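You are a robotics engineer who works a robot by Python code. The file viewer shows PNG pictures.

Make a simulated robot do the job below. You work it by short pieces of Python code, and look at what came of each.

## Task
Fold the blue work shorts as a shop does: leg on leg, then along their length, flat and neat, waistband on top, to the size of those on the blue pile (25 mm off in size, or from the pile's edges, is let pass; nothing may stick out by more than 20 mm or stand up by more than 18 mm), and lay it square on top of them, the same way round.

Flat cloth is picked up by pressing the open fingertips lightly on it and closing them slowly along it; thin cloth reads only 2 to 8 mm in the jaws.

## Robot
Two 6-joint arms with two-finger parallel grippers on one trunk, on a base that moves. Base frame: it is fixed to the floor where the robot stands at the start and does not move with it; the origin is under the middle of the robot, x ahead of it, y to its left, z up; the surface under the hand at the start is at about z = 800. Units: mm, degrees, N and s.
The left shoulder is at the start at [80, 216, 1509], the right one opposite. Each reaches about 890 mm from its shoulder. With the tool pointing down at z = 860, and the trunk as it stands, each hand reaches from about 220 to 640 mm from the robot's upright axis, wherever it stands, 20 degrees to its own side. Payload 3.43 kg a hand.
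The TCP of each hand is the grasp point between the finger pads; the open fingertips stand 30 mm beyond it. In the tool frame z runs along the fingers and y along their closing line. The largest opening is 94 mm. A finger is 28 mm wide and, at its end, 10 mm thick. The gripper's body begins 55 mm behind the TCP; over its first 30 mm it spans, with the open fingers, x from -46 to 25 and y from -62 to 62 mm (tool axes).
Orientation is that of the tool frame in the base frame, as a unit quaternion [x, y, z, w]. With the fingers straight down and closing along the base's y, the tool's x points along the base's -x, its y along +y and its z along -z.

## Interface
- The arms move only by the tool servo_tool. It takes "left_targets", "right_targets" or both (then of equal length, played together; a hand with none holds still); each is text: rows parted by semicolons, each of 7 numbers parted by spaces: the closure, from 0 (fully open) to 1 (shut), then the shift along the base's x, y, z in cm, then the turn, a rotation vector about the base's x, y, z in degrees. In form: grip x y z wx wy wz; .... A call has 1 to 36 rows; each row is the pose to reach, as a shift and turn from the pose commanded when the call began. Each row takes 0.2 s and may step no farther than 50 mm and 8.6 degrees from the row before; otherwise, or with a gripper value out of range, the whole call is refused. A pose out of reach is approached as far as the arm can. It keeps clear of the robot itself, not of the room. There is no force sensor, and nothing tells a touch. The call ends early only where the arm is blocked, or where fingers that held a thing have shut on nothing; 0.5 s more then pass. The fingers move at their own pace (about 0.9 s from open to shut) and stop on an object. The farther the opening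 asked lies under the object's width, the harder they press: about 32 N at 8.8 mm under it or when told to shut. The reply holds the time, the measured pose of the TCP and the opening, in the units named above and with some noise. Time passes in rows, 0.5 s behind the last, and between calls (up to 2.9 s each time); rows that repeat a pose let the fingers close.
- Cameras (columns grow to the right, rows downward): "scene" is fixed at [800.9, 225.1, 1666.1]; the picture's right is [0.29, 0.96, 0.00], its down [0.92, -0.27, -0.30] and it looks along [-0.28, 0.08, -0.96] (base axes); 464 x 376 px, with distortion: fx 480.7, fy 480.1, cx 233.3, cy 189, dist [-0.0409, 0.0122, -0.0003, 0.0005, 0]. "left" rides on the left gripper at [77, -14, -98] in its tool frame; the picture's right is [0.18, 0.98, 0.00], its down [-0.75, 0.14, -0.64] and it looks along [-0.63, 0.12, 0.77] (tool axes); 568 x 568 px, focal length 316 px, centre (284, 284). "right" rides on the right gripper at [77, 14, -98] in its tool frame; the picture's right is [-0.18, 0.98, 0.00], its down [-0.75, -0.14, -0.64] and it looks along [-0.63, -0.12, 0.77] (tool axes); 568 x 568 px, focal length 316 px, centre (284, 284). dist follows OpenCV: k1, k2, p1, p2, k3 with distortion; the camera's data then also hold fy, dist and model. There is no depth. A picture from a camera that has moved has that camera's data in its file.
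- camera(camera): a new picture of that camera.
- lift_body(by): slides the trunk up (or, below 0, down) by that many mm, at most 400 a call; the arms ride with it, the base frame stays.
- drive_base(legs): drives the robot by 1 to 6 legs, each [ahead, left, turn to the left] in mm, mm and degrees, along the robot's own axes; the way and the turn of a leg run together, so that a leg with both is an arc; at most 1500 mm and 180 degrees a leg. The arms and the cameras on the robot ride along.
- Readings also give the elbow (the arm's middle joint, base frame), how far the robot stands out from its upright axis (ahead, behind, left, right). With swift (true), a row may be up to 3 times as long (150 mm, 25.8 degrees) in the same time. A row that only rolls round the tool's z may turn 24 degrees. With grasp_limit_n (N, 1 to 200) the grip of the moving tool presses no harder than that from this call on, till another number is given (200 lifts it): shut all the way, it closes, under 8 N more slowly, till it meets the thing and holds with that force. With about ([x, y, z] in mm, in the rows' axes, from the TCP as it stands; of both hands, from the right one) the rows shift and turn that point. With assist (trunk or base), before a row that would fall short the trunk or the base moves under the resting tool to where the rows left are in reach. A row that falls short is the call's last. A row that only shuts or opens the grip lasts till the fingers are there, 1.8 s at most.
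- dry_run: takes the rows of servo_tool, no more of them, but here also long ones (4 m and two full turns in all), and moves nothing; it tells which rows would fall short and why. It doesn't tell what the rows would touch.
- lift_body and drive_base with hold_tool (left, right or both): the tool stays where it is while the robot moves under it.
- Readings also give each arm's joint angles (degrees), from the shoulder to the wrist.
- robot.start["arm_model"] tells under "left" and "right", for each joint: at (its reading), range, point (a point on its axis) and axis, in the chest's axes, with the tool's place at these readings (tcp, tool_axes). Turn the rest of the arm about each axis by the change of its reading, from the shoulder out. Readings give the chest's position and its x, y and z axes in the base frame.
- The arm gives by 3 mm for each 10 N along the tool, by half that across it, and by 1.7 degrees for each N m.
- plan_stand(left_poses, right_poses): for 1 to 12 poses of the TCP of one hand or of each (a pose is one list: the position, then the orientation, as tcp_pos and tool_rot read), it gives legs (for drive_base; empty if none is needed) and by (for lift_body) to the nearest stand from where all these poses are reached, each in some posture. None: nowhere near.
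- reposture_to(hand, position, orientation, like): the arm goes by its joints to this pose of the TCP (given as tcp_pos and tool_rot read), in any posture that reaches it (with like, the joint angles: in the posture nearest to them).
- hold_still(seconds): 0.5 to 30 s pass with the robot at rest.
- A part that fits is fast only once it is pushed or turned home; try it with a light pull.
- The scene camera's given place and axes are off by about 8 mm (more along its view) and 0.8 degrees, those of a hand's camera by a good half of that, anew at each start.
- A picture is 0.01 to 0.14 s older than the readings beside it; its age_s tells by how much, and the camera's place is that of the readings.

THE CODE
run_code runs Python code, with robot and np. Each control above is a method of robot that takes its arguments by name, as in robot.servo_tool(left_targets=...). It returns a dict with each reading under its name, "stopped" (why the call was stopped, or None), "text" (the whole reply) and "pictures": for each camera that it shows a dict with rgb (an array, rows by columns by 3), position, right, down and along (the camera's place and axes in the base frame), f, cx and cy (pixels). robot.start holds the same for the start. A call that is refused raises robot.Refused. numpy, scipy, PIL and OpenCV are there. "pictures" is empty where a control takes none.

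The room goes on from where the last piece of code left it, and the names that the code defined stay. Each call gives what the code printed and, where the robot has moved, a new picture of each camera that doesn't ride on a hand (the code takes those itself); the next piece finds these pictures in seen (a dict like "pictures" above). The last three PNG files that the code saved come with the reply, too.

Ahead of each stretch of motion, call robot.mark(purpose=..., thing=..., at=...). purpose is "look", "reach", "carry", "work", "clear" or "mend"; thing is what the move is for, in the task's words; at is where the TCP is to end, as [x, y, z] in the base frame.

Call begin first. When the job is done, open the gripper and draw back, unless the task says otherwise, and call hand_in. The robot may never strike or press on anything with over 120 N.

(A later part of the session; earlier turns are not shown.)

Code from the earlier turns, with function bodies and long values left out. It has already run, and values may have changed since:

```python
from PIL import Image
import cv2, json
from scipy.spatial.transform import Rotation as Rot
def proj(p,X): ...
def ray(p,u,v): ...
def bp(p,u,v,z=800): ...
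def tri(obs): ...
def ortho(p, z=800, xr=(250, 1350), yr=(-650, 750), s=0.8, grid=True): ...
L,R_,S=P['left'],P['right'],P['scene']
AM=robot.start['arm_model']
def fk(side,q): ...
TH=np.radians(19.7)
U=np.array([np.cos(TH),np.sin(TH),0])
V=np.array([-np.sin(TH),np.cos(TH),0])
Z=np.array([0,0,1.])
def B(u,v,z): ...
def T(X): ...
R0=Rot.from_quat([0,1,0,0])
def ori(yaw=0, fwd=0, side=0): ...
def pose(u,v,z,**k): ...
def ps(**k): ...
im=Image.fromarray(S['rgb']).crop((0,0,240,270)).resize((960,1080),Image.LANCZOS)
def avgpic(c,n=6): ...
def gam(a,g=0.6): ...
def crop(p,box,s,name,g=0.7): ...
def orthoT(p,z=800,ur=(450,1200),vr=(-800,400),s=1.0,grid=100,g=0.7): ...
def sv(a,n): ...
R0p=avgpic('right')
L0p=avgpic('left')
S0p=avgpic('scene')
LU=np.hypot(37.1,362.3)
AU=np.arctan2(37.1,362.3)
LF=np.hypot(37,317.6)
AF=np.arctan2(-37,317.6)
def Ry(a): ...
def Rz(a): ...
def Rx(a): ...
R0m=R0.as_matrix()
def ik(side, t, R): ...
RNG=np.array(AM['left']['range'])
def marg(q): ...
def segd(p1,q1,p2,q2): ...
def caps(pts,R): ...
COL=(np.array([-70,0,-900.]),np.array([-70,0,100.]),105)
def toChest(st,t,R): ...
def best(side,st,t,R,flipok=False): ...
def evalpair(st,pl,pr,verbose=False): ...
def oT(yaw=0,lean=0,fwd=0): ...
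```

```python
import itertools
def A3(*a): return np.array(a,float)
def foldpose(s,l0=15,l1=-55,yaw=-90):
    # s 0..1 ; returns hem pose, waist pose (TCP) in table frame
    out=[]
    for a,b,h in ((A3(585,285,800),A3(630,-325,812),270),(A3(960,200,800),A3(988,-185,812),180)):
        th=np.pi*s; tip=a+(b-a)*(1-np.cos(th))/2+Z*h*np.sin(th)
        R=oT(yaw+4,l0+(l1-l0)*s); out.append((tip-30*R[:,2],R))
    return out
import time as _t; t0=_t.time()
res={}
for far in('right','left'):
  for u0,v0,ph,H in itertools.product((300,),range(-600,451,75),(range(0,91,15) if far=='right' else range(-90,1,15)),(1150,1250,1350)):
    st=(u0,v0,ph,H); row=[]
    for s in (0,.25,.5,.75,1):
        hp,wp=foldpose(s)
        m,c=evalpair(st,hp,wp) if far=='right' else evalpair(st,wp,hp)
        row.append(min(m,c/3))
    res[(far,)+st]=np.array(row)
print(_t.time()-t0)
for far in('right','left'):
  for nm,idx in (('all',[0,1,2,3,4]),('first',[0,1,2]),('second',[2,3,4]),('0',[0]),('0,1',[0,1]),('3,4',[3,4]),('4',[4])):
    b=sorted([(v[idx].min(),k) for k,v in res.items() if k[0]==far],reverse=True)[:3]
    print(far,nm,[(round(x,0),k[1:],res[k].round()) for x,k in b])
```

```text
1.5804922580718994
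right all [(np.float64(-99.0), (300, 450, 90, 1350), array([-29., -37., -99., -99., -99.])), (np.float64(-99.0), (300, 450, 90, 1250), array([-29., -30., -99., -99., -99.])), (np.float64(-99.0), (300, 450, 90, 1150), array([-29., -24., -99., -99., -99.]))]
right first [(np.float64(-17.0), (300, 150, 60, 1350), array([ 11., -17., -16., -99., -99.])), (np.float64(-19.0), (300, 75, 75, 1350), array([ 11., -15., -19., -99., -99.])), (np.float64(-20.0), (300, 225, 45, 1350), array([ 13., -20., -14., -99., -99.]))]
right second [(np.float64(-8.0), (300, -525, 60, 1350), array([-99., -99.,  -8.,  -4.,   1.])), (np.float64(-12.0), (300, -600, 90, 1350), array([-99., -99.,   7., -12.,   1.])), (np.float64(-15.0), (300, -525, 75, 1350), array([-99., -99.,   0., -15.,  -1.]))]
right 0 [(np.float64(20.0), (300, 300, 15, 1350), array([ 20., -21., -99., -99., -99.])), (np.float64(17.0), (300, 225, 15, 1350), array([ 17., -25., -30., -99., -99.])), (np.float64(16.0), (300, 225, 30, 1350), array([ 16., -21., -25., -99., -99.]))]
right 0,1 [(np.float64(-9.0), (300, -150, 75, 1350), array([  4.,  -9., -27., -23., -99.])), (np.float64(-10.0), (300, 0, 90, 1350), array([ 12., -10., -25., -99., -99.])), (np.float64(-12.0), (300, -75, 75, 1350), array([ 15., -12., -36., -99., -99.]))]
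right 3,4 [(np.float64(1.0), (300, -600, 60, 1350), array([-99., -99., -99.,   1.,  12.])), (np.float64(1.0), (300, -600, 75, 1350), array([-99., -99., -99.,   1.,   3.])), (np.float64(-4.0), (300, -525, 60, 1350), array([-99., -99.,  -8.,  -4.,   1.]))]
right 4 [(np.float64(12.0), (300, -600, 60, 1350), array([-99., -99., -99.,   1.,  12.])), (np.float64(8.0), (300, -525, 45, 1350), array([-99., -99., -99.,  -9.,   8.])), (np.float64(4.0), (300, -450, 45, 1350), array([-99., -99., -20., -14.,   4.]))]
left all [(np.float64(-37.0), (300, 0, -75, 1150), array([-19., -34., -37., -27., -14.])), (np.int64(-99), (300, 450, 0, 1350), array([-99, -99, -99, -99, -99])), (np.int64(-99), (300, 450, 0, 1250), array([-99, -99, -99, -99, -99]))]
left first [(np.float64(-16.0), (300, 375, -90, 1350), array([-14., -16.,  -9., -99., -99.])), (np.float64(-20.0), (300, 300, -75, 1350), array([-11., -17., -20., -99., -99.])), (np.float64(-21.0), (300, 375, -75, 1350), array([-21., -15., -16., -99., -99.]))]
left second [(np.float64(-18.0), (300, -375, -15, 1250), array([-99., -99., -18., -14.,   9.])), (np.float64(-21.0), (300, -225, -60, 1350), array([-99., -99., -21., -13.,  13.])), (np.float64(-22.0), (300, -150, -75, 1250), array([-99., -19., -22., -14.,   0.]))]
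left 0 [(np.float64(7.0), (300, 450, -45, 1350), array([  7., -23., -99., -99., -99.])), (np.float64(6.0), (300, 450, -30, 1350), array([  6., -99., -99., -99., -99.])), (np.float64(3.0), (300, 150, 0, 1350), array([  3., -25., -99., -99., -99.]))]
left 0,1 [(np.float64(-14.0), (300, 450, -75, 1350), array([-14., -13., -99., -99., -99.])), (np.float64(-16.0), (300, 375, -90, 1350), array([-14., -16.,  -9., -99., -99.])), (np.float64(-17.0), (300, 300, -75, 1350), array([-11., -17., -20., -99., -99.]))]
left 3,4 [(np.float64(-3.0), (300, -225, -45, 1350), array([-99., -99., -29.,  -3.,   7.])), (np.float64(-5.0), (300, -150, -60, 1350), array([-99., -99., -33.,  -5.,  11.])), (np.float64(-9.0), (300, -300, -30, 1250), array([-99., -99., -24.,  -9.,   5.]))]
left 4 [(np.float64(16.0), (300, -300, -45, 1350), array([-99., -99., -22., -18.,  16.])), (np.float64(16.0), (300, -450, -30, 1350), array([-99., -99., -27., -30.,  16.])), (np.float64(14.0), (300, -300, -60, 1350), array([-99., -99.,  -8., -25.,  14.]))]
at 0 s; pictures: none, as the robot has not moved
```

```python
def fp(s,which,fwd,l0=15,l1=-55,yaw=-90):
    a,b,h=((A3(585,285,800),A3(630,-325,812),280),(A3(960,200,800),A3(988,-185,812),175))[which]
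    th=np.pi*s; tip=a+(b-a)*(1-np.cos(th))/2+Z*h*np.sin(th)
    R=oT(yaw+4,l0+(l1-l0)*s,fwd); return (tip-30*R[:,2],R)
def clear(a,b,st):
    ca,cb=caps(a[2],a[3]),caps(b[2],b[3])
    cl=min(segd(x[0],x[1],y[0],y[1])-x[2]-y[2] for x in ca for y in cb)
    cc=min(segd(x[0],x[1],COL[0],COL[1])-x[2]-COL[2] for x in ca[1:]+cb[1:])
    el=min(a[2][1][2],b[2][1][2])+st[3]-800-60
    return min(cl,cc,el)
def score(st,far,s):
    near='left' if far=='right' else 'right'
    F=(0,) if s==0 else ((0,15) if s==1 else (0,20,40))
    N=[(f,best(near,st,*fp(s,0,f))) for f in F]; Fa=[(f,best(far,st,*fp(s,1,f))) for f in F]
    N=[x for x in N if x[1] and x[1][0]>-15]; Fa=[x for x in Fa if x[1] and x[1][0]>-15]
    o=(-99,0,0)
    for f,a in N:
        for g,b in Fa:
            m=min(a[0],b[0])
            if m<=o[0]: continue
            m=min(m,clear(a,b,st)/3)
            if m>o[0]: o=(m,f,g)
    return o
t0=_t.time(); res={}
SS=(0,.17,.33,.5,.67,.83,1)
for far in('right','left'):
  for u0,v0,ph,H in itertools.product((300,),range(-600,376,75),(range(0,91,15) if far=='right' else range(-90,1,15)),(1250,1325,1400)):
    st=(u0,v0,ph,H); res[(far,)+st]=np.array([score(st,far,s)[0] for s in SS])
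print(_t.time()-t0)
for far in('right','left'):
  for idx in ([0,1,2,3,4,5,6],[0,1,2,3],[0,1,2],[0,1],[3,4,5,6],[4,5,6],[5,6],[2,3,4]):
    b=sorted([(v[idx].min(),k) for k,v in res.items() if k[0]==far],reverse=True)[:3]
    print(far,idx)
    for x,k in b: print('    ',int(x),k[1:],res[k].round())
```

```text
8.715737342834473
right [0, 1, 2, 3, 4, 5, 6]
     -99 (300, 375, 90, 1400) [-18. -31. -99. -99. -99. -99. -99.]
     -99 (300, 375, 90, 1325) [-17. -31. -99. -99. -99. -99. -99.]
     -99 (300, 375, 90, 1250) [-18. -30. -99. -99. -99. -99. -99.]
right [0, 1, 2, 3]
     -5 (300, -225, 75, 1250) [  1.  15.   1.  -6. -21. -21. -99.]
     -6 (300, -75, 60, 1400) [  0.  31.  14.  -6. -14. -99. -99.]
     -7 (300, 300, 15, 1400) [ 14.   9.  -7.   1. -99. -99. -99.]
right [0, 1, 2]
     12 (300, 0, 60, 1400) [ 20.  27.  12. -16.  -6. -99. -99.]
     11 (300, -150, 75, 1325) [ 12.  24.  12. -12. -25. -33. -99.]
     11 (300, -75, 75, 1400) [ 11.  36.  17. -13. -23. -99. -99.]
right [0, 1]
     21 (300, 0, 75, 1400) [ 21.  31.  -3. -20. -18. -99. -99.]
     20 (300, 150, 45, 1400) [ 22.  21.  -3. -12. -99. -99. -99.]
     20 (300, 75, 60, 1400) [ 21.  25.  -3. -18. -26. -99. -99.]
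right [3, 4, 5, 6]
     11 (300, -600, 60, 1325) [-99. -99. -99.  12.  22.  22.  14.]
     10 (300, -450, 45, 1400) [-99. -99. -99.  12.  16.  13.  10.]
     9 (300, -600, 75, 1400) [-99. -99. -99.  28.  35.  19.  10.]
right [4, 5, 6]
     13 (300, -600, 60, 1325) [-99. -99. -99.  12.  22.  22.  14.]
     10 (300, -600, 45, 1325) [-99. -99. -99. -99.  11.  22.  11.]
     10 (300, -450, 45, 1400) [-99. -99. -99.  12.  16.  13.  10.]
right [5, 6]
     13 (300, -600, 60, 1325) [-99. -99. -99.  12.  22.  22.  14.]
     11 (300, -525, 45, 1325) [-99. -99. -99.   7.   8.  17.  11.]
     11 (300, -600, 45, 1325) [-99. -99. -99. -99.  11.  22.  11.]
right [2, 3, 4]
     13 (300, -450, 75, 1400) [-99. -99.  24.  27.  13.  -4. -99.]
     10 (300, -375, 60, 1400) [-99. -99.  25.  17.  10.  -6. -99.]
     9 (300, -525, 90, 1325) [-99. -99.  13.  25.  10.  -6. -10.]
left [0, 1, 2, 3, 4, 5, 6]
     -99 (300, 375, 0, 1400) [-99.   4. -99. -99. -99. -99. -99.]
     -99 (300, 375, 0, 1325) [-99.  -7. -99. -99. -99. -99. -99.]
     -99 (300, 375, 0, 1250) [-99 -99 -99 -99 -99 -99 -99]
left [0, 1, 2, 3]
     0 (300, 375, -45, 1400) [ -0.  17.   7.   2. -99. -99. -99.]
     -1 (300, 300, -30, 1400) [ -1.  15.  -2.   2. -99. -99. -99.]
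     -6 (300, 150, -30, 1400) [ -6.  -4.   2.  -3. -99. -99. -99.]
left [0, 1, 2]
     0 (300, 150, -15, 1400) [  0.   4.   3. -11. -99. -99. -99.]
     0 (300, 75, -15, 1400) [  1.   0.   6. -10. -99. -99. -99.]
     0 (300, 375, -45, 1400) [ -0.  17.   7.   2. -99. -99. -99.]
left [0, 1]
     13 (300, 375, -30, 1400) [ 13.  15.  -1. -99. -99. -99. -99.]
     5 (300, 225, -15, 1400) [  6.  10.  -5.  -8. -99. -99. -99.]
     0 (300, 150, -15, 1400) [  0.   4.   3. -11. -99. -99. -99.]
left [3, 4, 5, 6]
     -2 (300, -450, 0, 1250) [-99. -99. -99.   2.  -3.  -2.  10.]
     -6 (300, -450, -15, 1325) [-99. -99. -99.  -6.  -2.  -1.  18.]
     -8 (300, -150, -60, 1400) [-99. -99. -14.  -9.  -4.  18.   3.]
left [4, 5, 6]
     6 (300, -75, -60, 1325) [-99. -30. -10. -25.   7.  13.  11.]
     2 (300, -150, -45, 1325) [-99. -99. -12. -19.   3.  16.   9.]
     2 (300, -150, -45, 1250) [-99. -20.  -9. -34.   2.   9.   3.]
left [5, 6]
     11 (300, -300, -45, 1400) [-99. -99. -18.  -9. -12.  12.  15.]
     11 (300, -75, -60, 1325) [-99. -30. -10. -25.   7.  13.  11.]
     10 (300, -150, -60, 1325) [-99. -99. -11. -13.  -7.  10.  11.]
left [2, 3, 4]
     1 (300, 300, -75, 1400) [ -9.  -1.   2.  11.  13. -99. -99.]
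     0 (300, 300, -75, 1325) [-12.  -5.  -1.   2.   6. -99. -99.]
     -1 (300, 300, -60, 1325) [-22.  -3.   7.  -1.   1. -99. -99.]
at 0 s; pictures: none, as the robot has not moved
```

```python
def score2(st,s,F0=None):
    F=(0,) if s==0 else ((0,10,20) if s>0.9 else (0,15,30,45))
    N=[(f,best('left',st,*fp(s,0,f))) for f in F]; Fa=[(f,best('right',st,*fp(s,1,f))) for f in F]
    N=[x for x in N if x[1] and x[1][0]>-15]; Fa=[x for x in Fa if x[1] and x[1][0]>-15]
    o=(-99,0,0)
    for f,a in N:
        for g,b in Fa:
            m=min(a[0],b[0])
            if m<=o[0]: continue
            m=min(m,clear(a,b,st)/3)
            if m>o[0]: o=(m,f,g)
    return (int(o[0]),o[1],o[2])
SS=(0,.1,.2,.3,.4,.5,.6,.7,.85,1)
for H in (1350,1400):
  for ph in (50,60,70):
    print('H',H,'ph',ph)
    for v0 in (75,0,-100,-200,-300,-400,-500,-600):
        print('%5d'%v0,' '.join('%3d/%2d/%2d'%score2((300,v0,ph,H),s) for s in SS))
```

```text
H 1350 ph 50
   75  10/ 0/ 0  23/30/30  13/30/30   9/45/45 -11/45/ 0 -16/30/ 0 -10/15/15 -99/ 0/ 0 -99/ 0/ 0 -99/ 0/ 0
    0   9/ 0/ 0  25/30/30  13/30/30   5/45/15   2/45/15 -12/45/ 0 -17/30/ 0  -7/15/ 0 -99/ 0/ 0 -99/ 0/ 0
 -100 -99/ 0/ 0  29/45/30  15/45/30   4/45/15   4/45/15   0/45/15 -13/45/ 0 -15/15/45 -99/ 0/ 0 -99/ 0/ 0
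 -200 -99/ 0/ 0  11/30/30  25/45/30   9/45/ 0   2/45/ 0   6/45/15   0/45/ 0 -12/45/ 0  -9/15/ 0 -99/ 0/ 0
 -300 -99/ 0/ 0 -99/ 0/ 0   6/30/45  20/45/15   6/45/ 0   3/45/ 0  10/45/15   0/45/ 0 -11/45/ 0 -99/ 0/ 0
 -400 -99/ 0/ 0 -99/ 0/ 0 -99/ 0/ 0 -99/ 0/ 0  16/45/15   6/45/ 0   7/45/ 0  15/45/ 0   0/45/ 0   3/10/ 0
 -500 -99/ 0/ 0 -99/ 0/ 0 -99/ 0/ 0 -99/ 0/ 0 -99/ 0/ 0  15/45/30   9/45/ 0  14/45/ 0  15/45/ 0  12/20/ 0
 -600 -99/ 0/ 0 -99/ 0/ 0 -99/ 0/ 0 -99/ 0/ 0 -99/ 0/ 0 -99/ 0/ 0  16/45/45  16/45/15  25/45/15  13/20/20
H 1350 ph 60
   75  11/ 0/ 0  28/30/30  15/45/30   2/45/15 -13/45/ 0 -22/30/ 0  -8/ 0/15 -99/ 0/ 0 -99/ 0/ 0 -99/ 0/ 0
    0  11/ 0/ 0  30/45/45  15/45/30   9/45/30  -3/45/15 -18/45/ 0 -17/15/ 0 -16/15/ 0 -99/ 0/ 0 -99/ 0/ 0
 -100   7/ 0/ 0  27/45/45  21/45/30  10/45/30   8/45/30  -7/45/ 0 -19/45/ 0 -13/ 0/ 0 -99/ 0/ 0 -99/ 0/ 0
 -200 -99/ 0/ 0  27/45/30  28/45/45  16/45/30   8/45/15  11/45/30  -5/45/ 0 -18/15/45 -17/15/ 0 -99/ 0/ 0
 -300 -99/ 0/ 0 -99/ 0/ 0  25/45/30  22/45/30  13/45/15   9/45/15   9/45/15  -5/45/ 0 -14/30/ 0 -99/ 0/ 0
 -400 -99/ 0/ 0 -99/ 0/ 0 -99/ 0/ 0  20/45/45  19/45/ 0  13/45/ 0  13/45/ 0  10/45/ 0  -5/45/ 0  -3/10/ 0
 -500 -99/ 0/ 0 -99/ 0/ 0 -99/ 0/ 0 -99/ 0/ 0  17/45/45  21/45/15  16/45/ 0  20/45/ 0  10/45/ 0   5/20/ 0
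 -600 -99/ 0/ 0 -99/ 0/ 0 -99/ 0/ 0 -99/ 0/ 0 -99/ 0/ 0   8/30/45  24/45/15  22/45/ 0  24/45/ 0  16/20/10
H 1350 ph 70
   75  11/ 0/ 0  29/45/45  13/45/45  -4/45/15 -14/30/ 0 -23/15/15 -15/ 0/ 0 -99/ 0/ 0 -99/ 0/ 0 -99/ 0/ 0
    0  12/ 0/ 0  35/45/45  21/45/30  10/45/45 -11/45/15 -19/30/ 0 -26/15/ 0 -23/15/ 0 -99/ 0/ 0 -99/ 0/ 0
 -100  17/ 0/ 0  31/45/45  28/45/45  16/45/30   8/45/45 -10/45/ 0 -18/15/45 -17/ 0/ 0 -99/ 0/ 0 -99/ 0/ 0
 -200 -99/ 0/ 0  28/45/30  29/45/45  23/45/45  14/45/30   5/45/15 -10/45/ 0 -15/ 0/45 -26/15/ 0 -99/ 0/ 0
 -300 -99/ 0/ 0   6/15/45  29/45/30  24/45/30  20/45/30  15/45/30   2/45/ 0  -9/45/ 0 -15/ 0/30 -99/ 0/ 0
 -400 -99/ 0/ 0 -99/ 0/ 0 -99/ 0/ 0  27/45/30  22/45/30  20/45/30  18/45/30   4/45/ 0 -11/45/ 0  -9/10/ 0
 -500 -99/ 0/ 0 -99/ 0/ 0 -99/ 0/ 0 -99/ 0/ 0  27/45/30  24/45/15  23/45/15  21/45/ 0   4/45/ 0   0/10/ 0
 -600 -99/ 0/ 0 -99/ 0/ 0 -99/ 0/ 0 -99/ 0/ 0 -99/ 0/ 0  27/45/45  30/45/15  29/45/ 0  19/45/ 0  12/20/ 0
H 1400 ph 50
   75  19/ 0/ 0  30/30/30  19/30/30  10/45/15  -7/45/ 0 -14/30/ 0  -5/ 0/15 -99/ 0/ 0 -99/ 0/ 0 -99/ 0/ 0
    0   8/ 0/ 0  32/30/30  19/30/30  10/45/15   3/45/15 -12/45/ 0 -17/15/ 0  -7/15/ 0 -99/ 0/ 0 -99/ 0/ 0
 -100 -99/ 0/ 0  29/45/30  21/45/15  11/30/15   8/45/15   2/45/ 0 -12/45/ 0 -14/15/ 0 -99/ 0/ 0 -99/ 0/ 0
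 -200 -99/ 0/ 0 -99/ 0/ 0  30/45/30  14/45/ 0   6/45/ 0  10/45/15   1/45/ 0 -11/45/ 0  -7/15/ 0 -99/ 0/ 0
 -300 -99/ 0/ 0 -99/ 0/ 0 -99/ 0/ 0  24/45/30  11/45/ 0   7/45/ 0  16/45/15   1/45/ 0  -7/30/ 0 -99/ 0/ 0
 -400 -99/ 0/ 0 -99/ 0/ 0 -99/ 0/ 0 -99/ 0/ 0  20/45/30  10/45/ 0  12/45/ 0  17/45/ 0   0/45/ 0 -99/ 0/ 0
 -500 -99/ 0/ 0 -99/ 0/ 0 -99/ 0/ 0 -99/ 0/ 0 -99/ 0/ 0  19/45/30  13/45/ 0  20/45/ 0  15/45/ 0  13/10/20
 -600 -99/ 0/ 0 -99/ 0/ 0 -99/ 0/ 0 -99/ 0/ 0 -99/ 0/ 0 -99/ 0/ 0  11/30/45  23/30/30  22/45/30 -99/ 0/ 0
H 1400 ph 60
   75  20/ 0/ 0  33/45/30  21/45/30   3/45/15 -12/30/ 0 -16/15/ 0  -8/ 0/ 0 -99/ 0/ 0 -99/ 0/ 0 -99/ 0/ 0
    0  20/ 0/ 0  34/45/30  23/30/30  15/45/30  -3/45/ 0 -15/30/ 0 -12/ 0/15 -15/15/ 0 -99/ 0/ 0 -99/ 0/ 0
 -100 -99/ 0/ 0  33/45/30  27/45/30  15/45/30  12/45/30  -2/45/ 0 -16/30/ 0 -12/ 0/30 -99/ 0/ 0 -99/ 0/ 0
 -200 -99/ 0/ 0  17/15/30  33/45/30  21/45/30  12/45/15  14/45/15  -3/45/ 0 -15/30/ 0 -14/15/ 0 -99/ 0/ 0
 -300 -99/ 0/ 0 -99/ 0/ 0  12/15/30  30/45/30  17/45/15  13/45/15  12/45/ 0  -3/45/ 0 -11/15/ 0 -99/ 0/ 0
 -400 -99/ 0/ 0 -99/ 0/ 0 -99/ 0/ 0  10/30/45  28/45/15  17/45/ 0  17/45/ 0  12/45/ 0  -3/30/ 0 -99/ 0/ 0
 -500 -99/ 0/ 0 -99/ 0/ 0 -99/ 0/ 0 -99/ 0/ 0   5/15/45  26/45/15  20/45/ 0  25/45/ 0  10/45/ 0   7/10/ 0
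 -600 -99/ 0/ 0 -99/ 0/ 0 -99/ 0/ 0 -99/ 0/ 0 -99/ 0/ 0 -99/ 0/ 0  28/45/30  27/45/15  24/45/15   6/ 0/20
H 1400 ph 70
   75  19/ 0/ 0  31/45/30  14/45/45  -2/30/ 0 -13/30/ 0 -16/ 0/ 0 -16/ 0/ 0 -99/ 0/ 0 -99/ 0/ 0 -99/ 0/ 0
    0  21/ 0/ 0  35/45/45  27/45/30  11/45/15  -4/45/ 0 -18/15/ 0 -18/ 0/ 0 -22/15/ 0 -99/ 0/ 0 -99/ 0/ 0
 -100   6/ 0/ 0  34/45/30  34/45/45  21/45/30  10/45/15  -6/45/ 0 -17/15/ 0 -19/ 0/ 0 -99/ 0/ 0 -99/ 0/ 0
 -200 -99/ 0/ 0  26/30/30  31/45/30  28/45/30  18/45/30   6/45/15  -9/45/ 0 -16/15/ 0 -22/15/ 0 -99/ 0/ 0
 -300 -99/ 0/ 0 -99/ 0/ 0  27/45/30  32/45/30  24/45/30  18/45/30   7/45/ 0  -9/45/ 0 -14/ 0/30 -99/ 0/ 0
 -400 -99/ 0/ 0 -99/ 0/ 0 -99/ 0/ 0  28/45/30  30/45/30  24/45/15  22/45/15   7/45/ 0  -8/30/ 0 -99/ 0/ 0
 -500 -99/ 0/ 0 -99/ 0/ 0 -99/ 0/ 0 -99/ 0/ 0  22/45/30  32/45/15  27/45/15  23/45/ 0   4/45/ 0   0/10/ 0
 -600 -99/ 0/ 0 -99/ 0/ 0 -99/ 0/ 0 -99/ 0/ 0 -99/ 0/ 0  19/30/45  36/45/30  32/45/ 0  19/45/ 0  12/20/20
at 0 s; pictures: none, as the robot has not moved
```

```python
from scipy.spatial.transform import Slerp
RT=Rz(TH)
cmd={}; grip={'left':0.,'right':0.}; last={}
def sync(r,sides=('left','right')):
    for s in sides: cmd[s]=(np.array(r[s+'_tcp_pos'],float),Rot.from_quat(r[s+'_tool_rot']).as_matrix())
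sync(robot.start)
cmd['left']=(A3(475,425,1063),R0m.copy()); cmd['right']=(A3(608,-33.5,1073),R0m.copy())
def toB(p): return (RT@p[0],RT@p[1])
def toT(p): return (RT.T@p[0],RT.T@p[1])
def cT(s): return toT(cmd[s])
def rows(side,seq):
    p0,Rr=cmd[side]; out=[]
    for (p,R),g in seq:
        p,R=toB((p,R)); w=np.degrees(Rot.from_matrix(R@Rr.T).as_rotvec()); d=(p-p0)/10
        out.append('%.4f %.3f %.3f %.3f %.3f %.3f %.3f'%(g,*d,*w))
    return '; '.join(out)
def show(r):
    if r.get('stopped'): print('STOPPED',r['stopped'])
    for s in('left','right'):
        if s+'_tcp_pos' in r:
            p=T(r[s+'_tcp_pos']); R=Rot.from_quat(r[s+'_tool_rot']).as_matrix()
            print(s,'T',p,'err',p-cT(s)[0],'rot err %.1f'%np.degrees(Rot.from_matrix(R@cmd[s][1].T).magnitude()),'w',r[s+'_width'],'q',np.round(r[s+'_joint angles']))
    x,y,h=r['robot x, y, heading']; print('t',r['time'],'base T',T([x,y,0])[:2],'ph %.1f'%(h-19.7),'H',r['chest position'][2])
def run(left=None,right=None,dry=False,**k):
    a={}
    if left: a['left_targets']=rows('left',left)
    if right: a['right_targets']=rows('right',right)
    if dry:
        r=robot.dry_run(**a); print(r['text']); return r
    r=robot.servo_tool(**a,**k)
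    for s,q in(('left',left),('right',right)):
        if q: cmd[s]=toB(q[-1][0]); grip[s]=q[-1][1]
    last['r']=r; show(r)
    extra=[l for l in r['text'].split('\n') if not any(l.startswith(x) for x in('time','left_','right_','trunk','robot x','stands','chest'))]
    if extra: print('\n'.join(extra))
    return r
def ease(n,a=0.25):
    t=np.linspace(0,1,401); v=np.minimum(1,np.minimum(t,1-t)/a); s=np.concatenate([[0],np.cumsum((v[1:]+v[:-1])/2)]); s/=s[-1]
    return np.interp(np.arange(1,n+1)/n,t,s)
def line(side,p1,R1,n,g1=None,bulge=(0,0,0),start=None):
    p0,Rr=start or cT(side); g0=grip[side]; g1=g0 if g1 is None else g1
    sl=Slerp([0,1],Rot.from_matrix([Rr,R1]))
    return [((p0+(p1-p0)*s+np.array(bulge)*np.sin(np.pi*s),sl(min(s,1)).as_matrix()),g0+(g1-g0)*s) for s in ease(n)]
def steps(side,seq):
    pp=[cT(side)]+[x[0] for x in seq]
    return max(np.linalg.norm(b[0]-a[0]) for a,b in zip(pp,pp[1:])),max(np.degrees(Rot.from_matrix(b[1]@a[1].T).magnitude()) for a,b in zip(pp,pp[1:]))
n=13
l=line('left',A3(580,285,1000),oT(-86),n); rr=line('right',T([500,-460,1110]),oT(-19.7-30),n,bulge=T([25,-10,0]))
print(steps('left',l),steps('right',rr))
r=run(l,rr,dry=True)
```

```text
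(np.float64(8.012527432307243), np.float64(6.80000000000001)) (np.float64(46.300525513867626), np.float64(3.0769230769230838))
right hand would fall short: row 9, 10, 11, 12, 13 (row 9: joint 5 at its end (1 is at the shoulder); short by 45.0 mm and 3.0 degrees; no clear posture reaches the last pose from here; it does with the base 0.0 mm ahead and 100.0 to the left; it does with the tool turned by [4.0, -14.0, 0.0] degrees about the base axes; with assist the robot looks for a place from which the rows are in reach)
at 0 s; pictures: scene
```

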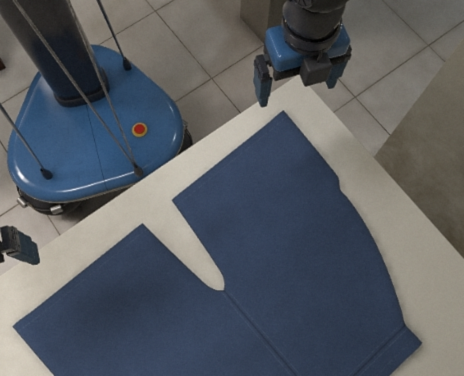

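```python
def oH(yaw,fwd=0): return Rz(np.radians(yaw))@Ry(-np.radians(fwd))@R0m
rr=line('right',T([520,-460,1110]),oH(-19.7-25,18),n,bulge=T([25,-10,0]))
r=run(l,rr,dry=True)
if 'short' not in r['text']:
    robot.mark(purpose='reach',thing='blue work shorts, hem and waistband corners of the left leg',at=[float(x) for x in B(580,285,1000)])
    r=run(l,rr)
    L1=avgpic('left',3); R1=avgpic('right',3)
    crop(L1,(0,0,568,568),2,'a.png'); crop(R1,(0,0,568,568),2,'b.png')
```

```text
every row is in reach
left T [580.2 284.4 999.8] err [ 0.2 -0.6 -0.2] rot err 0.4 w 94.0 q [  34.   15.    0.   89.   -0. -103. -100.]
right T [ 334.3 -608.4 1109.3] err [-0.2 -0.  -0.7] rot err 0.3 w 94.0 q [  30.   18.    0.  102.    2. -102.   -4.]
t 3.1 base T [ 1.2 -0.1] ph -20.0 H 1508.4
left joints allow a turn about the tool's z of: [70.0, -270.0]
right joints allow a turn about the tool's z of: [170.0, -160.0]
at 3 s; pictures: scene, a.png, b.png
```

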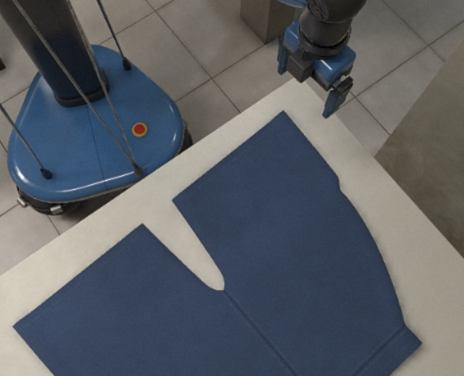

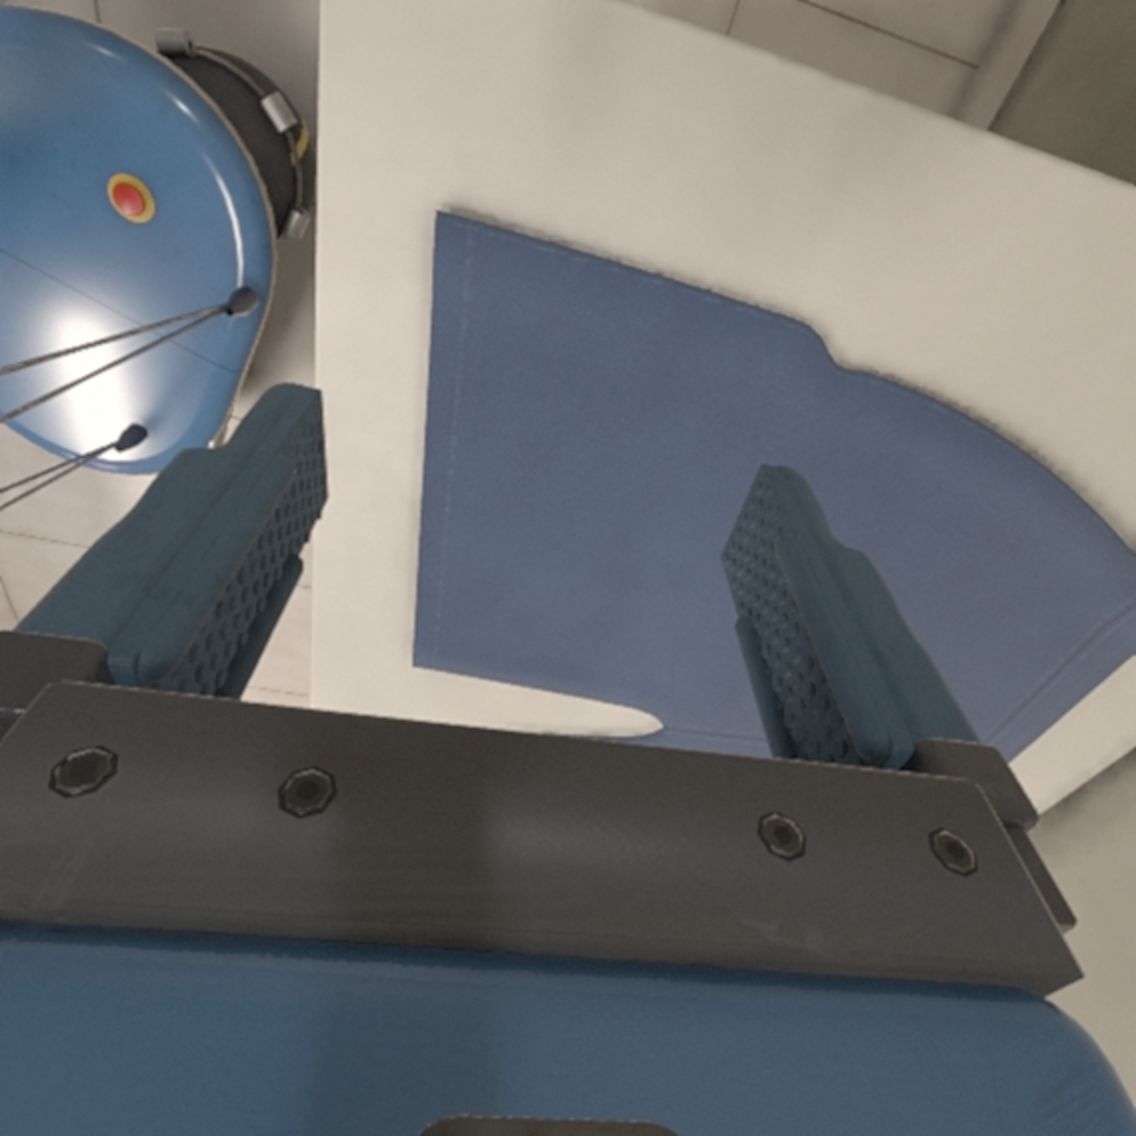

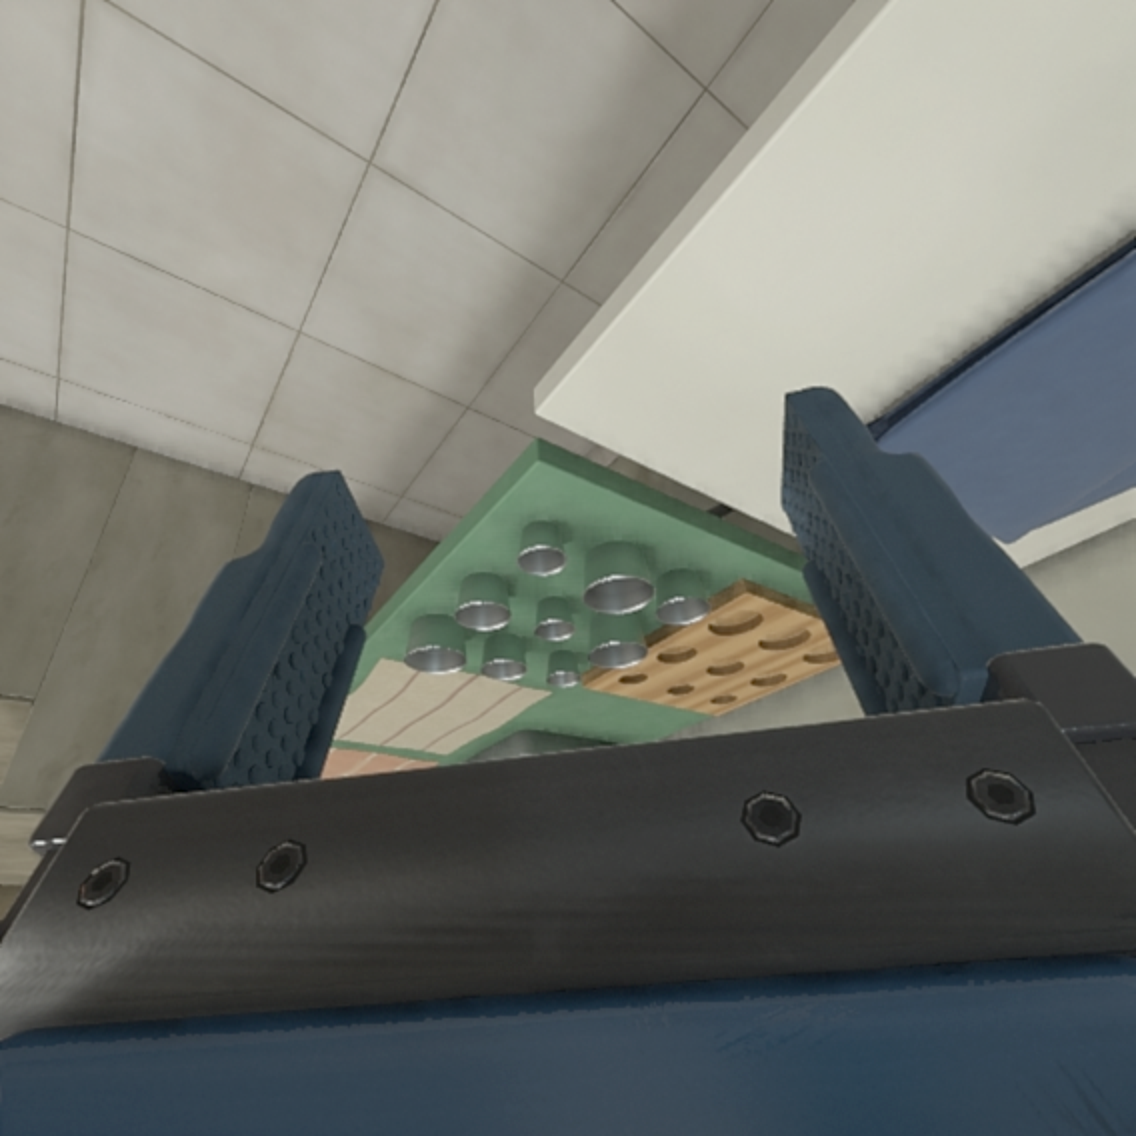

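```python
print('knobA',tri([(S0p,137.5,172),(L1,121.5,150)]))
print('knobB',tri([(S0p,46.5,174),(L1,65.5,218)]))
print('estop',tri([(S0p,139,129),(L1,64,98.5)]))
def bluemask(p):
    a=p['rgb'].astype(float); return (a[...,2]-a[...,0])/(a.sum(-1)+30)
def edgepts(p,a,b,w=4,n=None):
    # sub-pixel brightness edge between picture points a and b
    g=p['rgb'][...,0].astype(np.float32); a=A3(*a);b=A3(*b); d=b-a; Ln=np.linalg.norm(d); d/=Ln; nn=A3(-d[1],d[0]); out=[]
    for t in np.linspace(.08,.92,n or max(8,int(Ln/2))):
        o=np.arange(-w,w+.01,.25); q=(a+d*Ln*t+o[:,None]*nn).astype(np.float32)
        v=cv2.remap(g,q[None,:,0],q[None,:,1],cv2.INTER_CUBIC)[0]; dv=np.abs(np.diff(v)); k=dv.argmax(); s=slice(max(0,k-4),k+5)
        oo=((o[1:]+o[:-1])/2)[s]; out.append(a+d*Ln*t+nn*(oo*dv[s]).sum()/dv[s].sum())
    return np.array(out)
def fitl(q):
    c=q.mean(0); d=np.linalg.svd(q-c)[2][0]; return c,d
def inter(l1,l2):
    t=np.linalg.solve(np.array([l1[1],-l2[1]]).T,l2[0]-l1[0]); return l1[0]+t[0]*l1[1]
def corner(p,c,a,b): return inter(fitl(edgepts(p,c,a)),fitl(edgepts(p,c,b)))
c0=corner(L0p,(330.5,33),(230,61),(332,110)); c1=corner(L1,(219,105),(215.5,180),(300,129)); 
d0=corner(L0p,(50.5,112.5),(130,90),(90,188)); d1=corner(L1,(207.5,332.5),(211,260),(270,344))
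print(c0,c1,d0,d1)
for o in ([(L0p,*c0),(L1,*c1)],[(L0p,*d0),(L1,*d1)],[(L0p,326.5,226),(L1,417,181)]):
    X,e=tri(o); print(T(X),e)
for z in (795,800,805): print(z,T(bp(L0p,*c0,z)),T(bp(L1,*c1,z)),T(bp(L0p,*d0,z)),T(bp(L1,*d1,z)))
sv(orthoT(R1,z=825,ur=(400,1200),vr=(-1000,-300),s=1.4,grid=50),'b.png')
sv(orthoT(L1,z=800,ur=(450,1200),vr=(-100,400),s=1.4,grid=50),'a.png')
```

```text
knobA (array([206.6,  69.1, 202.1]), [array([-3. , -4.2]), array([6.8, 0.7])])
knobB (array([ 136.8, -207.5,  232.8]), [array([-3.1, -5.7]), array([8.1, 0.7])])
estop (array([ 56. , 110.4, 200.3]), [array([-2.6, -5. ]), array([9.1, 2.3])])
[330.7  31.3] [217.2 103.8] [ 48.9 111.4] [205.6 332.6]
[523.6 295.6 801.2] [array([ 1.8, -5.3]), array([3.8, 3.5])]
[542.2   7.1 799.4] [array([-0.4, -4.1]), array([2.2, 1.5])]
[722.7 276.9 792.5] [array([ 0.1, -2.9]), array([3.2, 2.1])]
795 [527.2 294.5 795. ] [519.4 296.  795. ] [546.1   2.2 795. ] [538.6   4.3 795. ]
800 [527.  293.9 800. ] [520.1 297.1 800. ] [545.7   5.6 800. ] [538.9  10.2 800. ]
805 [526.9 293.3 805. ] [520.8 298.2 805. ] [545.2   9.  805. ] [539.3  16.  805. ]
at 3 s; pictures: b.png, a.png
```

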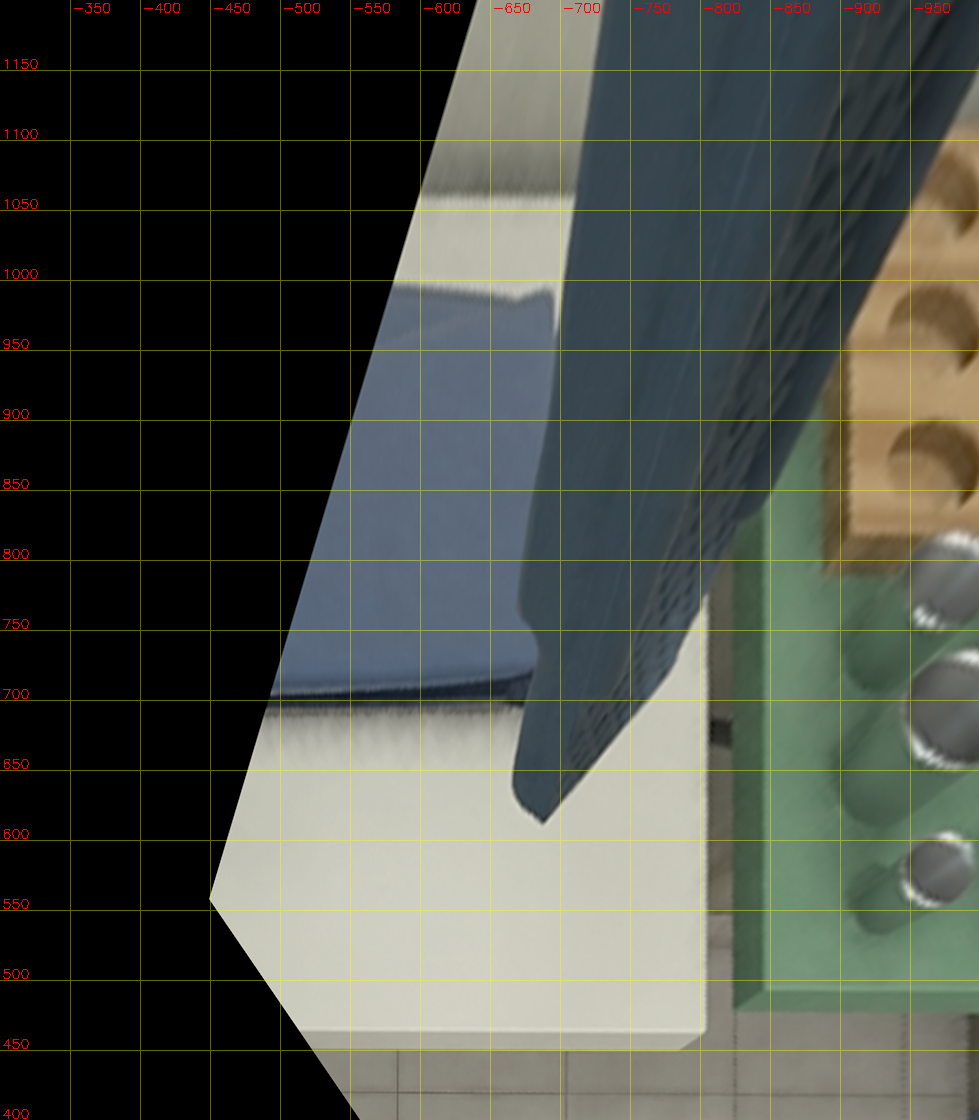

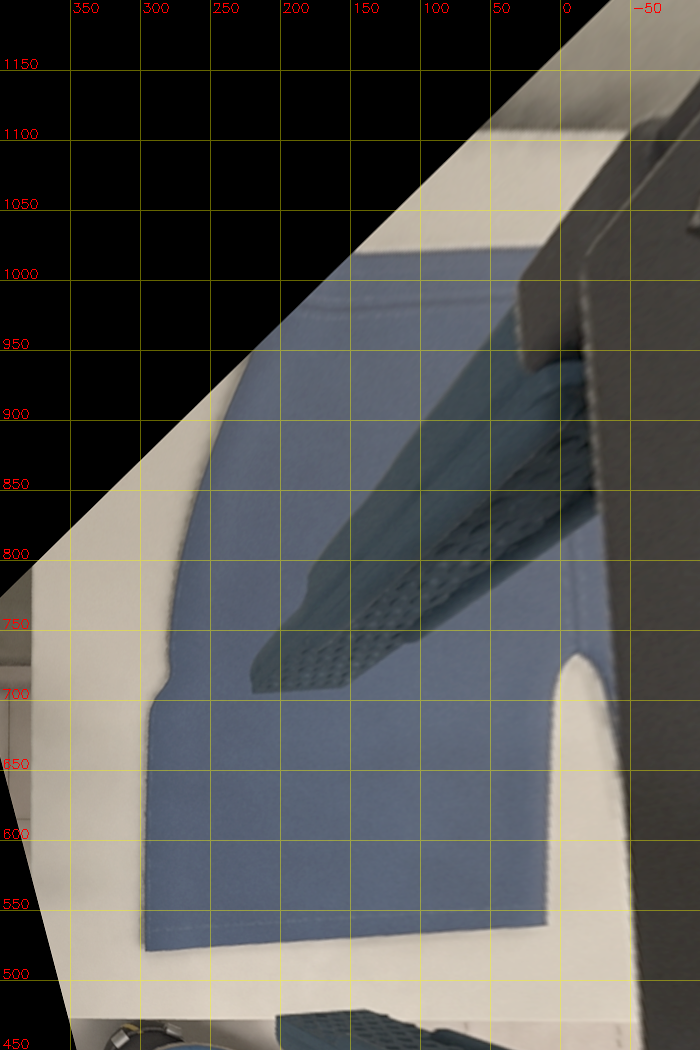

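```python
def plane(p,a,b): n=np.cross(ray(p,*a),ray(p,*b)); return n/np.linalg.norm(n)
for nm,k,sa,sb,la,lb in [('A',A3(207,69,202),(136,169),(15,0),(114,154),(0,186)),('A',A3(207,69,202),(136,169),(15,0),(114,154),(0,210)),('A',A3(207,69,202),(136,169),(69,0),(114,154),(0,186)),('A',A3(207,69,202),(136,169),(69,0),(114,154),(0,210)),
                         ('B',A3(137,-207,220),(43,169),(0,104),(59,221),(0,246)),('B',A3(137,-207,220),(43,169),(0,104),(59,221),(0,254))]:
    d=np.cross(plane(S0p,sa,sb),plane(L1,la,lb)); d/=d[2]; print(nm,d.round(2),'at 800:',k+d*(800-k[2]))
def baseT(r=None):
    x,y,h=(r or last['r'])['robot x, y, heading']; p=T([x,y,0]); return p[0],p[1],h-19.7
def leg_to(u,v,ph,frm=None):
    u0,v0,p0=frm or baseT(); th=np.radians(ph-p0); d=Rz(-np.radians(p0))[:2,:2]@A3(u-u0,v-v0)
    if abs(th)>1e-6:
        Vm=np.array([[np.sin(th),-(1-np.cos(th))],[1-np.cos(th),np.sin(th)]])/th; d=np.linalg.solve(Vm,d)
    return [round(float(d[0]),1),round(float(d[1]),1),round(float(ph-p0),1)]
def drive(legs,hold=None):
    k={'hold_tool':hold} if hold else {}
    r=robot.drive_base(legs=legs,**k); last['r']=r
    old={s:cT(s)[0] for s in cmd}
    show(r); sync(r)
    extra=[l for l in r['text'].split('\n') if not any(l.startswith(x) for x in('time','left_','right_','trunk','robot x','chest'))]
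    print('\n'.join(extra)); return r
lg=leg_to(110,-15,8); print(lg)
r=drive([lg],'left')
L2=avgpic('left',3); R2=avgpic('right',4)
crop(R2,(0,0,568,568),2,'b.png')
sv(orthoT(R2,z=825,ur=(600,1100),vr=(-800,-300),s=2,grid=50),'a.png')
```

```text
A [-0.4 -0.2  1. ] at 800: [-29.7 -41.  800. ]
A [-0.2 -0.1  1. ] at 800: [103.1   6.9 800. ]
A [-0.2  0.   1. ] at 800: [ 84.2  86.8 800. ]
A [-0.1  0.1  1. ] at 800: [162.1  96.3 800. ]
B [-0.2  0.1  1. ] at 800: [   7.2 -178.1  800. ]
B [-0.1  0.1  1. ] at 800: [  77.4 -152.2  800. ]
[110.8, -3.5, 28.0]
left T [579.5 287.5 999.1] err [-0.5  2.5 -0.9] rot err 0.6 w 94.0 q [   2.   12.    0.   92.    0. -104.  -96.]
right T [ 692.3 -391.6 1109.1] err [357.8 216.8  -0.9] rot err 28.4 w 94.0 q [  30.   18.    0.  102.    2. -102.   -4.]
t 7.5 base T [111.  -12.1] ph 8.5 H 1508.4
stands out: [570.0, 410.0, 380.0, 520.0]
at 8 s; pictures: scene, b.png, a.png
```

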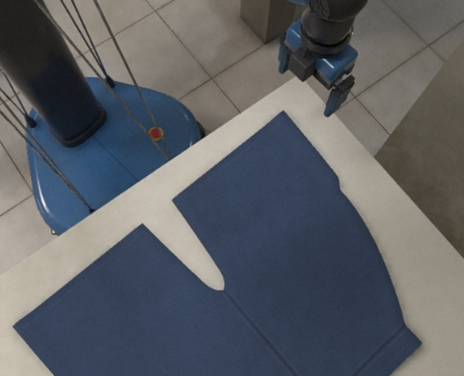

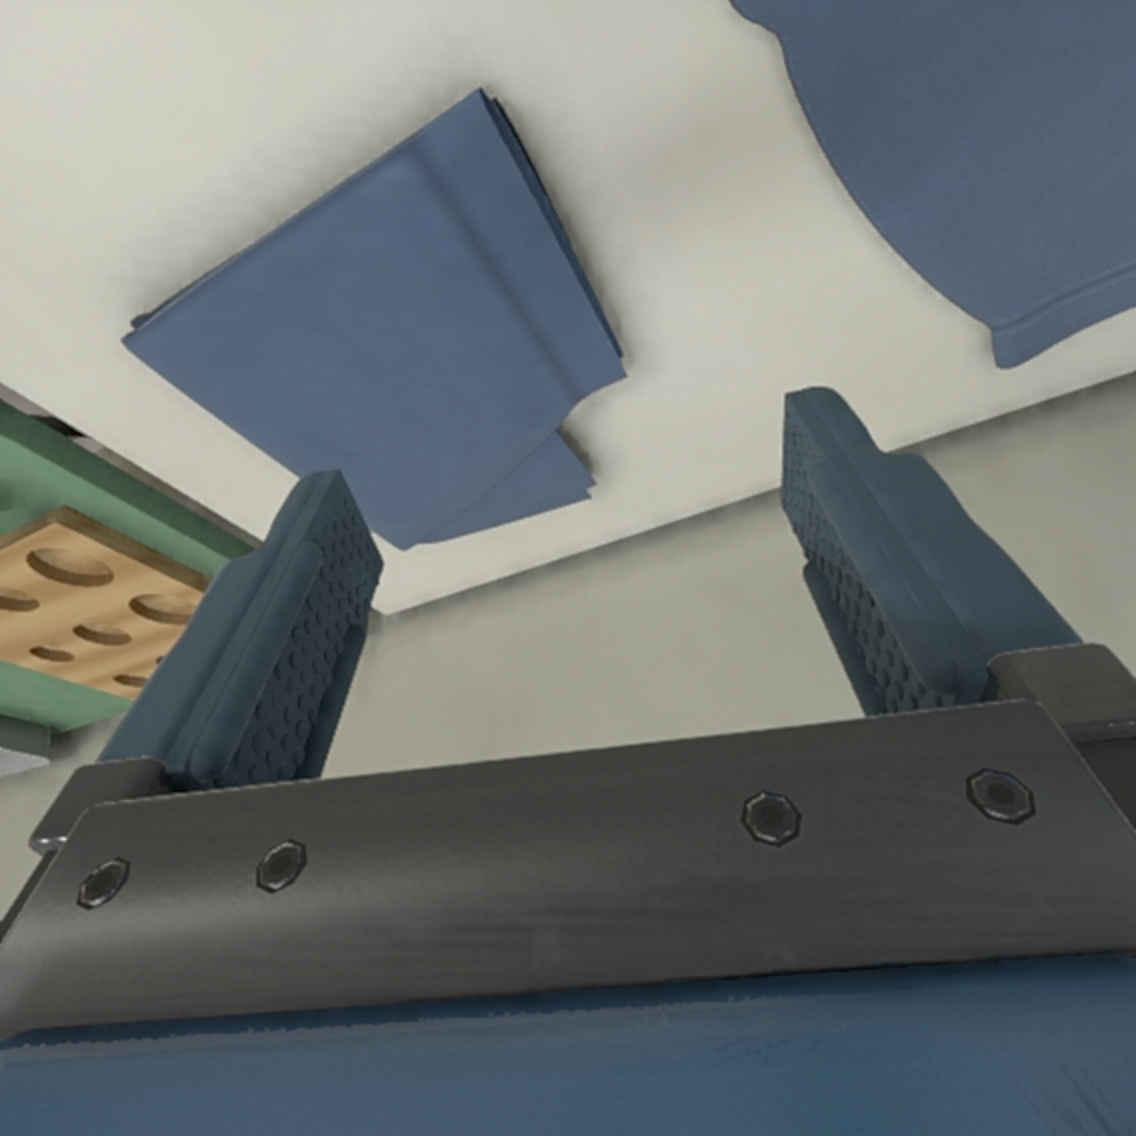

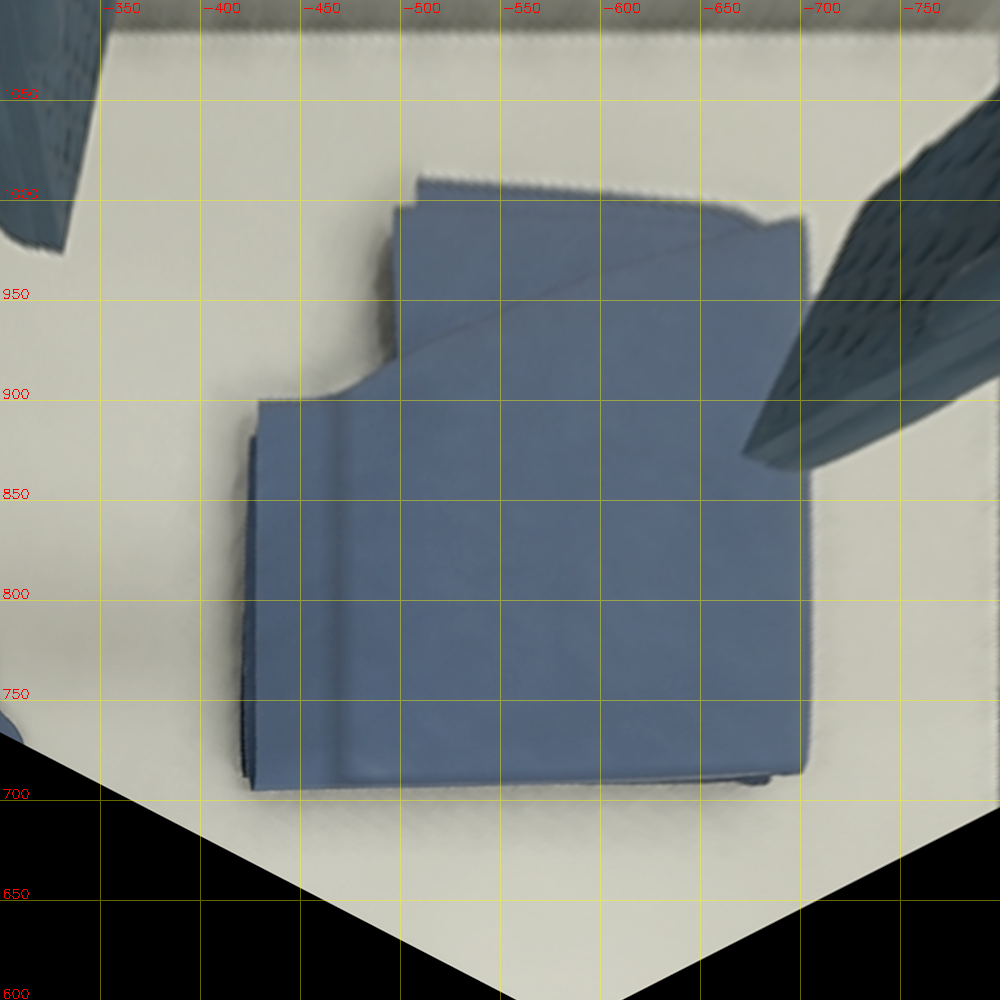

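```python
# pile top corners
pa0=(150+497/7,270+148/7); pb0=(150+955/7,270+648/7)
pa2=(481/2-.5,89/2-.5); pb2=(627/2-.5,376/2-.5)
for o in ([(R0p,pa0[0]-.5,pa0[1]-.5),(R2,*pa2)],[(R0p,pb0[0]-.5,pb0[1]-.5),(R2,*pb2)],[(R1,1010/2-.5,543/2-.5),(R2,405/2-.5,549/2-.5)]):
    X,e=tri(o); print(T(X),e)
sv(orthoT(R2,z=800,ur=(650,1150),vr=(-450,50),s=2,grid=50),'a.png')
crop(R2,(470,120,568,200),10,'b.png',.55)
sv(orthoT(R0p,z=800,ur=(450,1100),vr=(-450,50),s=1.6,grid=50),'c.png')
```

```text
[ 703.4 -423.8  832.6] [array([-0.2, -0.1]), array([0.3, 0.2])]
[ 894.1 -427.3  832.1] [array([-0.4, -0.3]), array([0.5, 0.4])]
[ 980.7 -690.   831.3] [array([-0. ,  0.6]), array([ 0.2, -0.6])]
at 8 s; pictures: a.png, b.png, c.png
```

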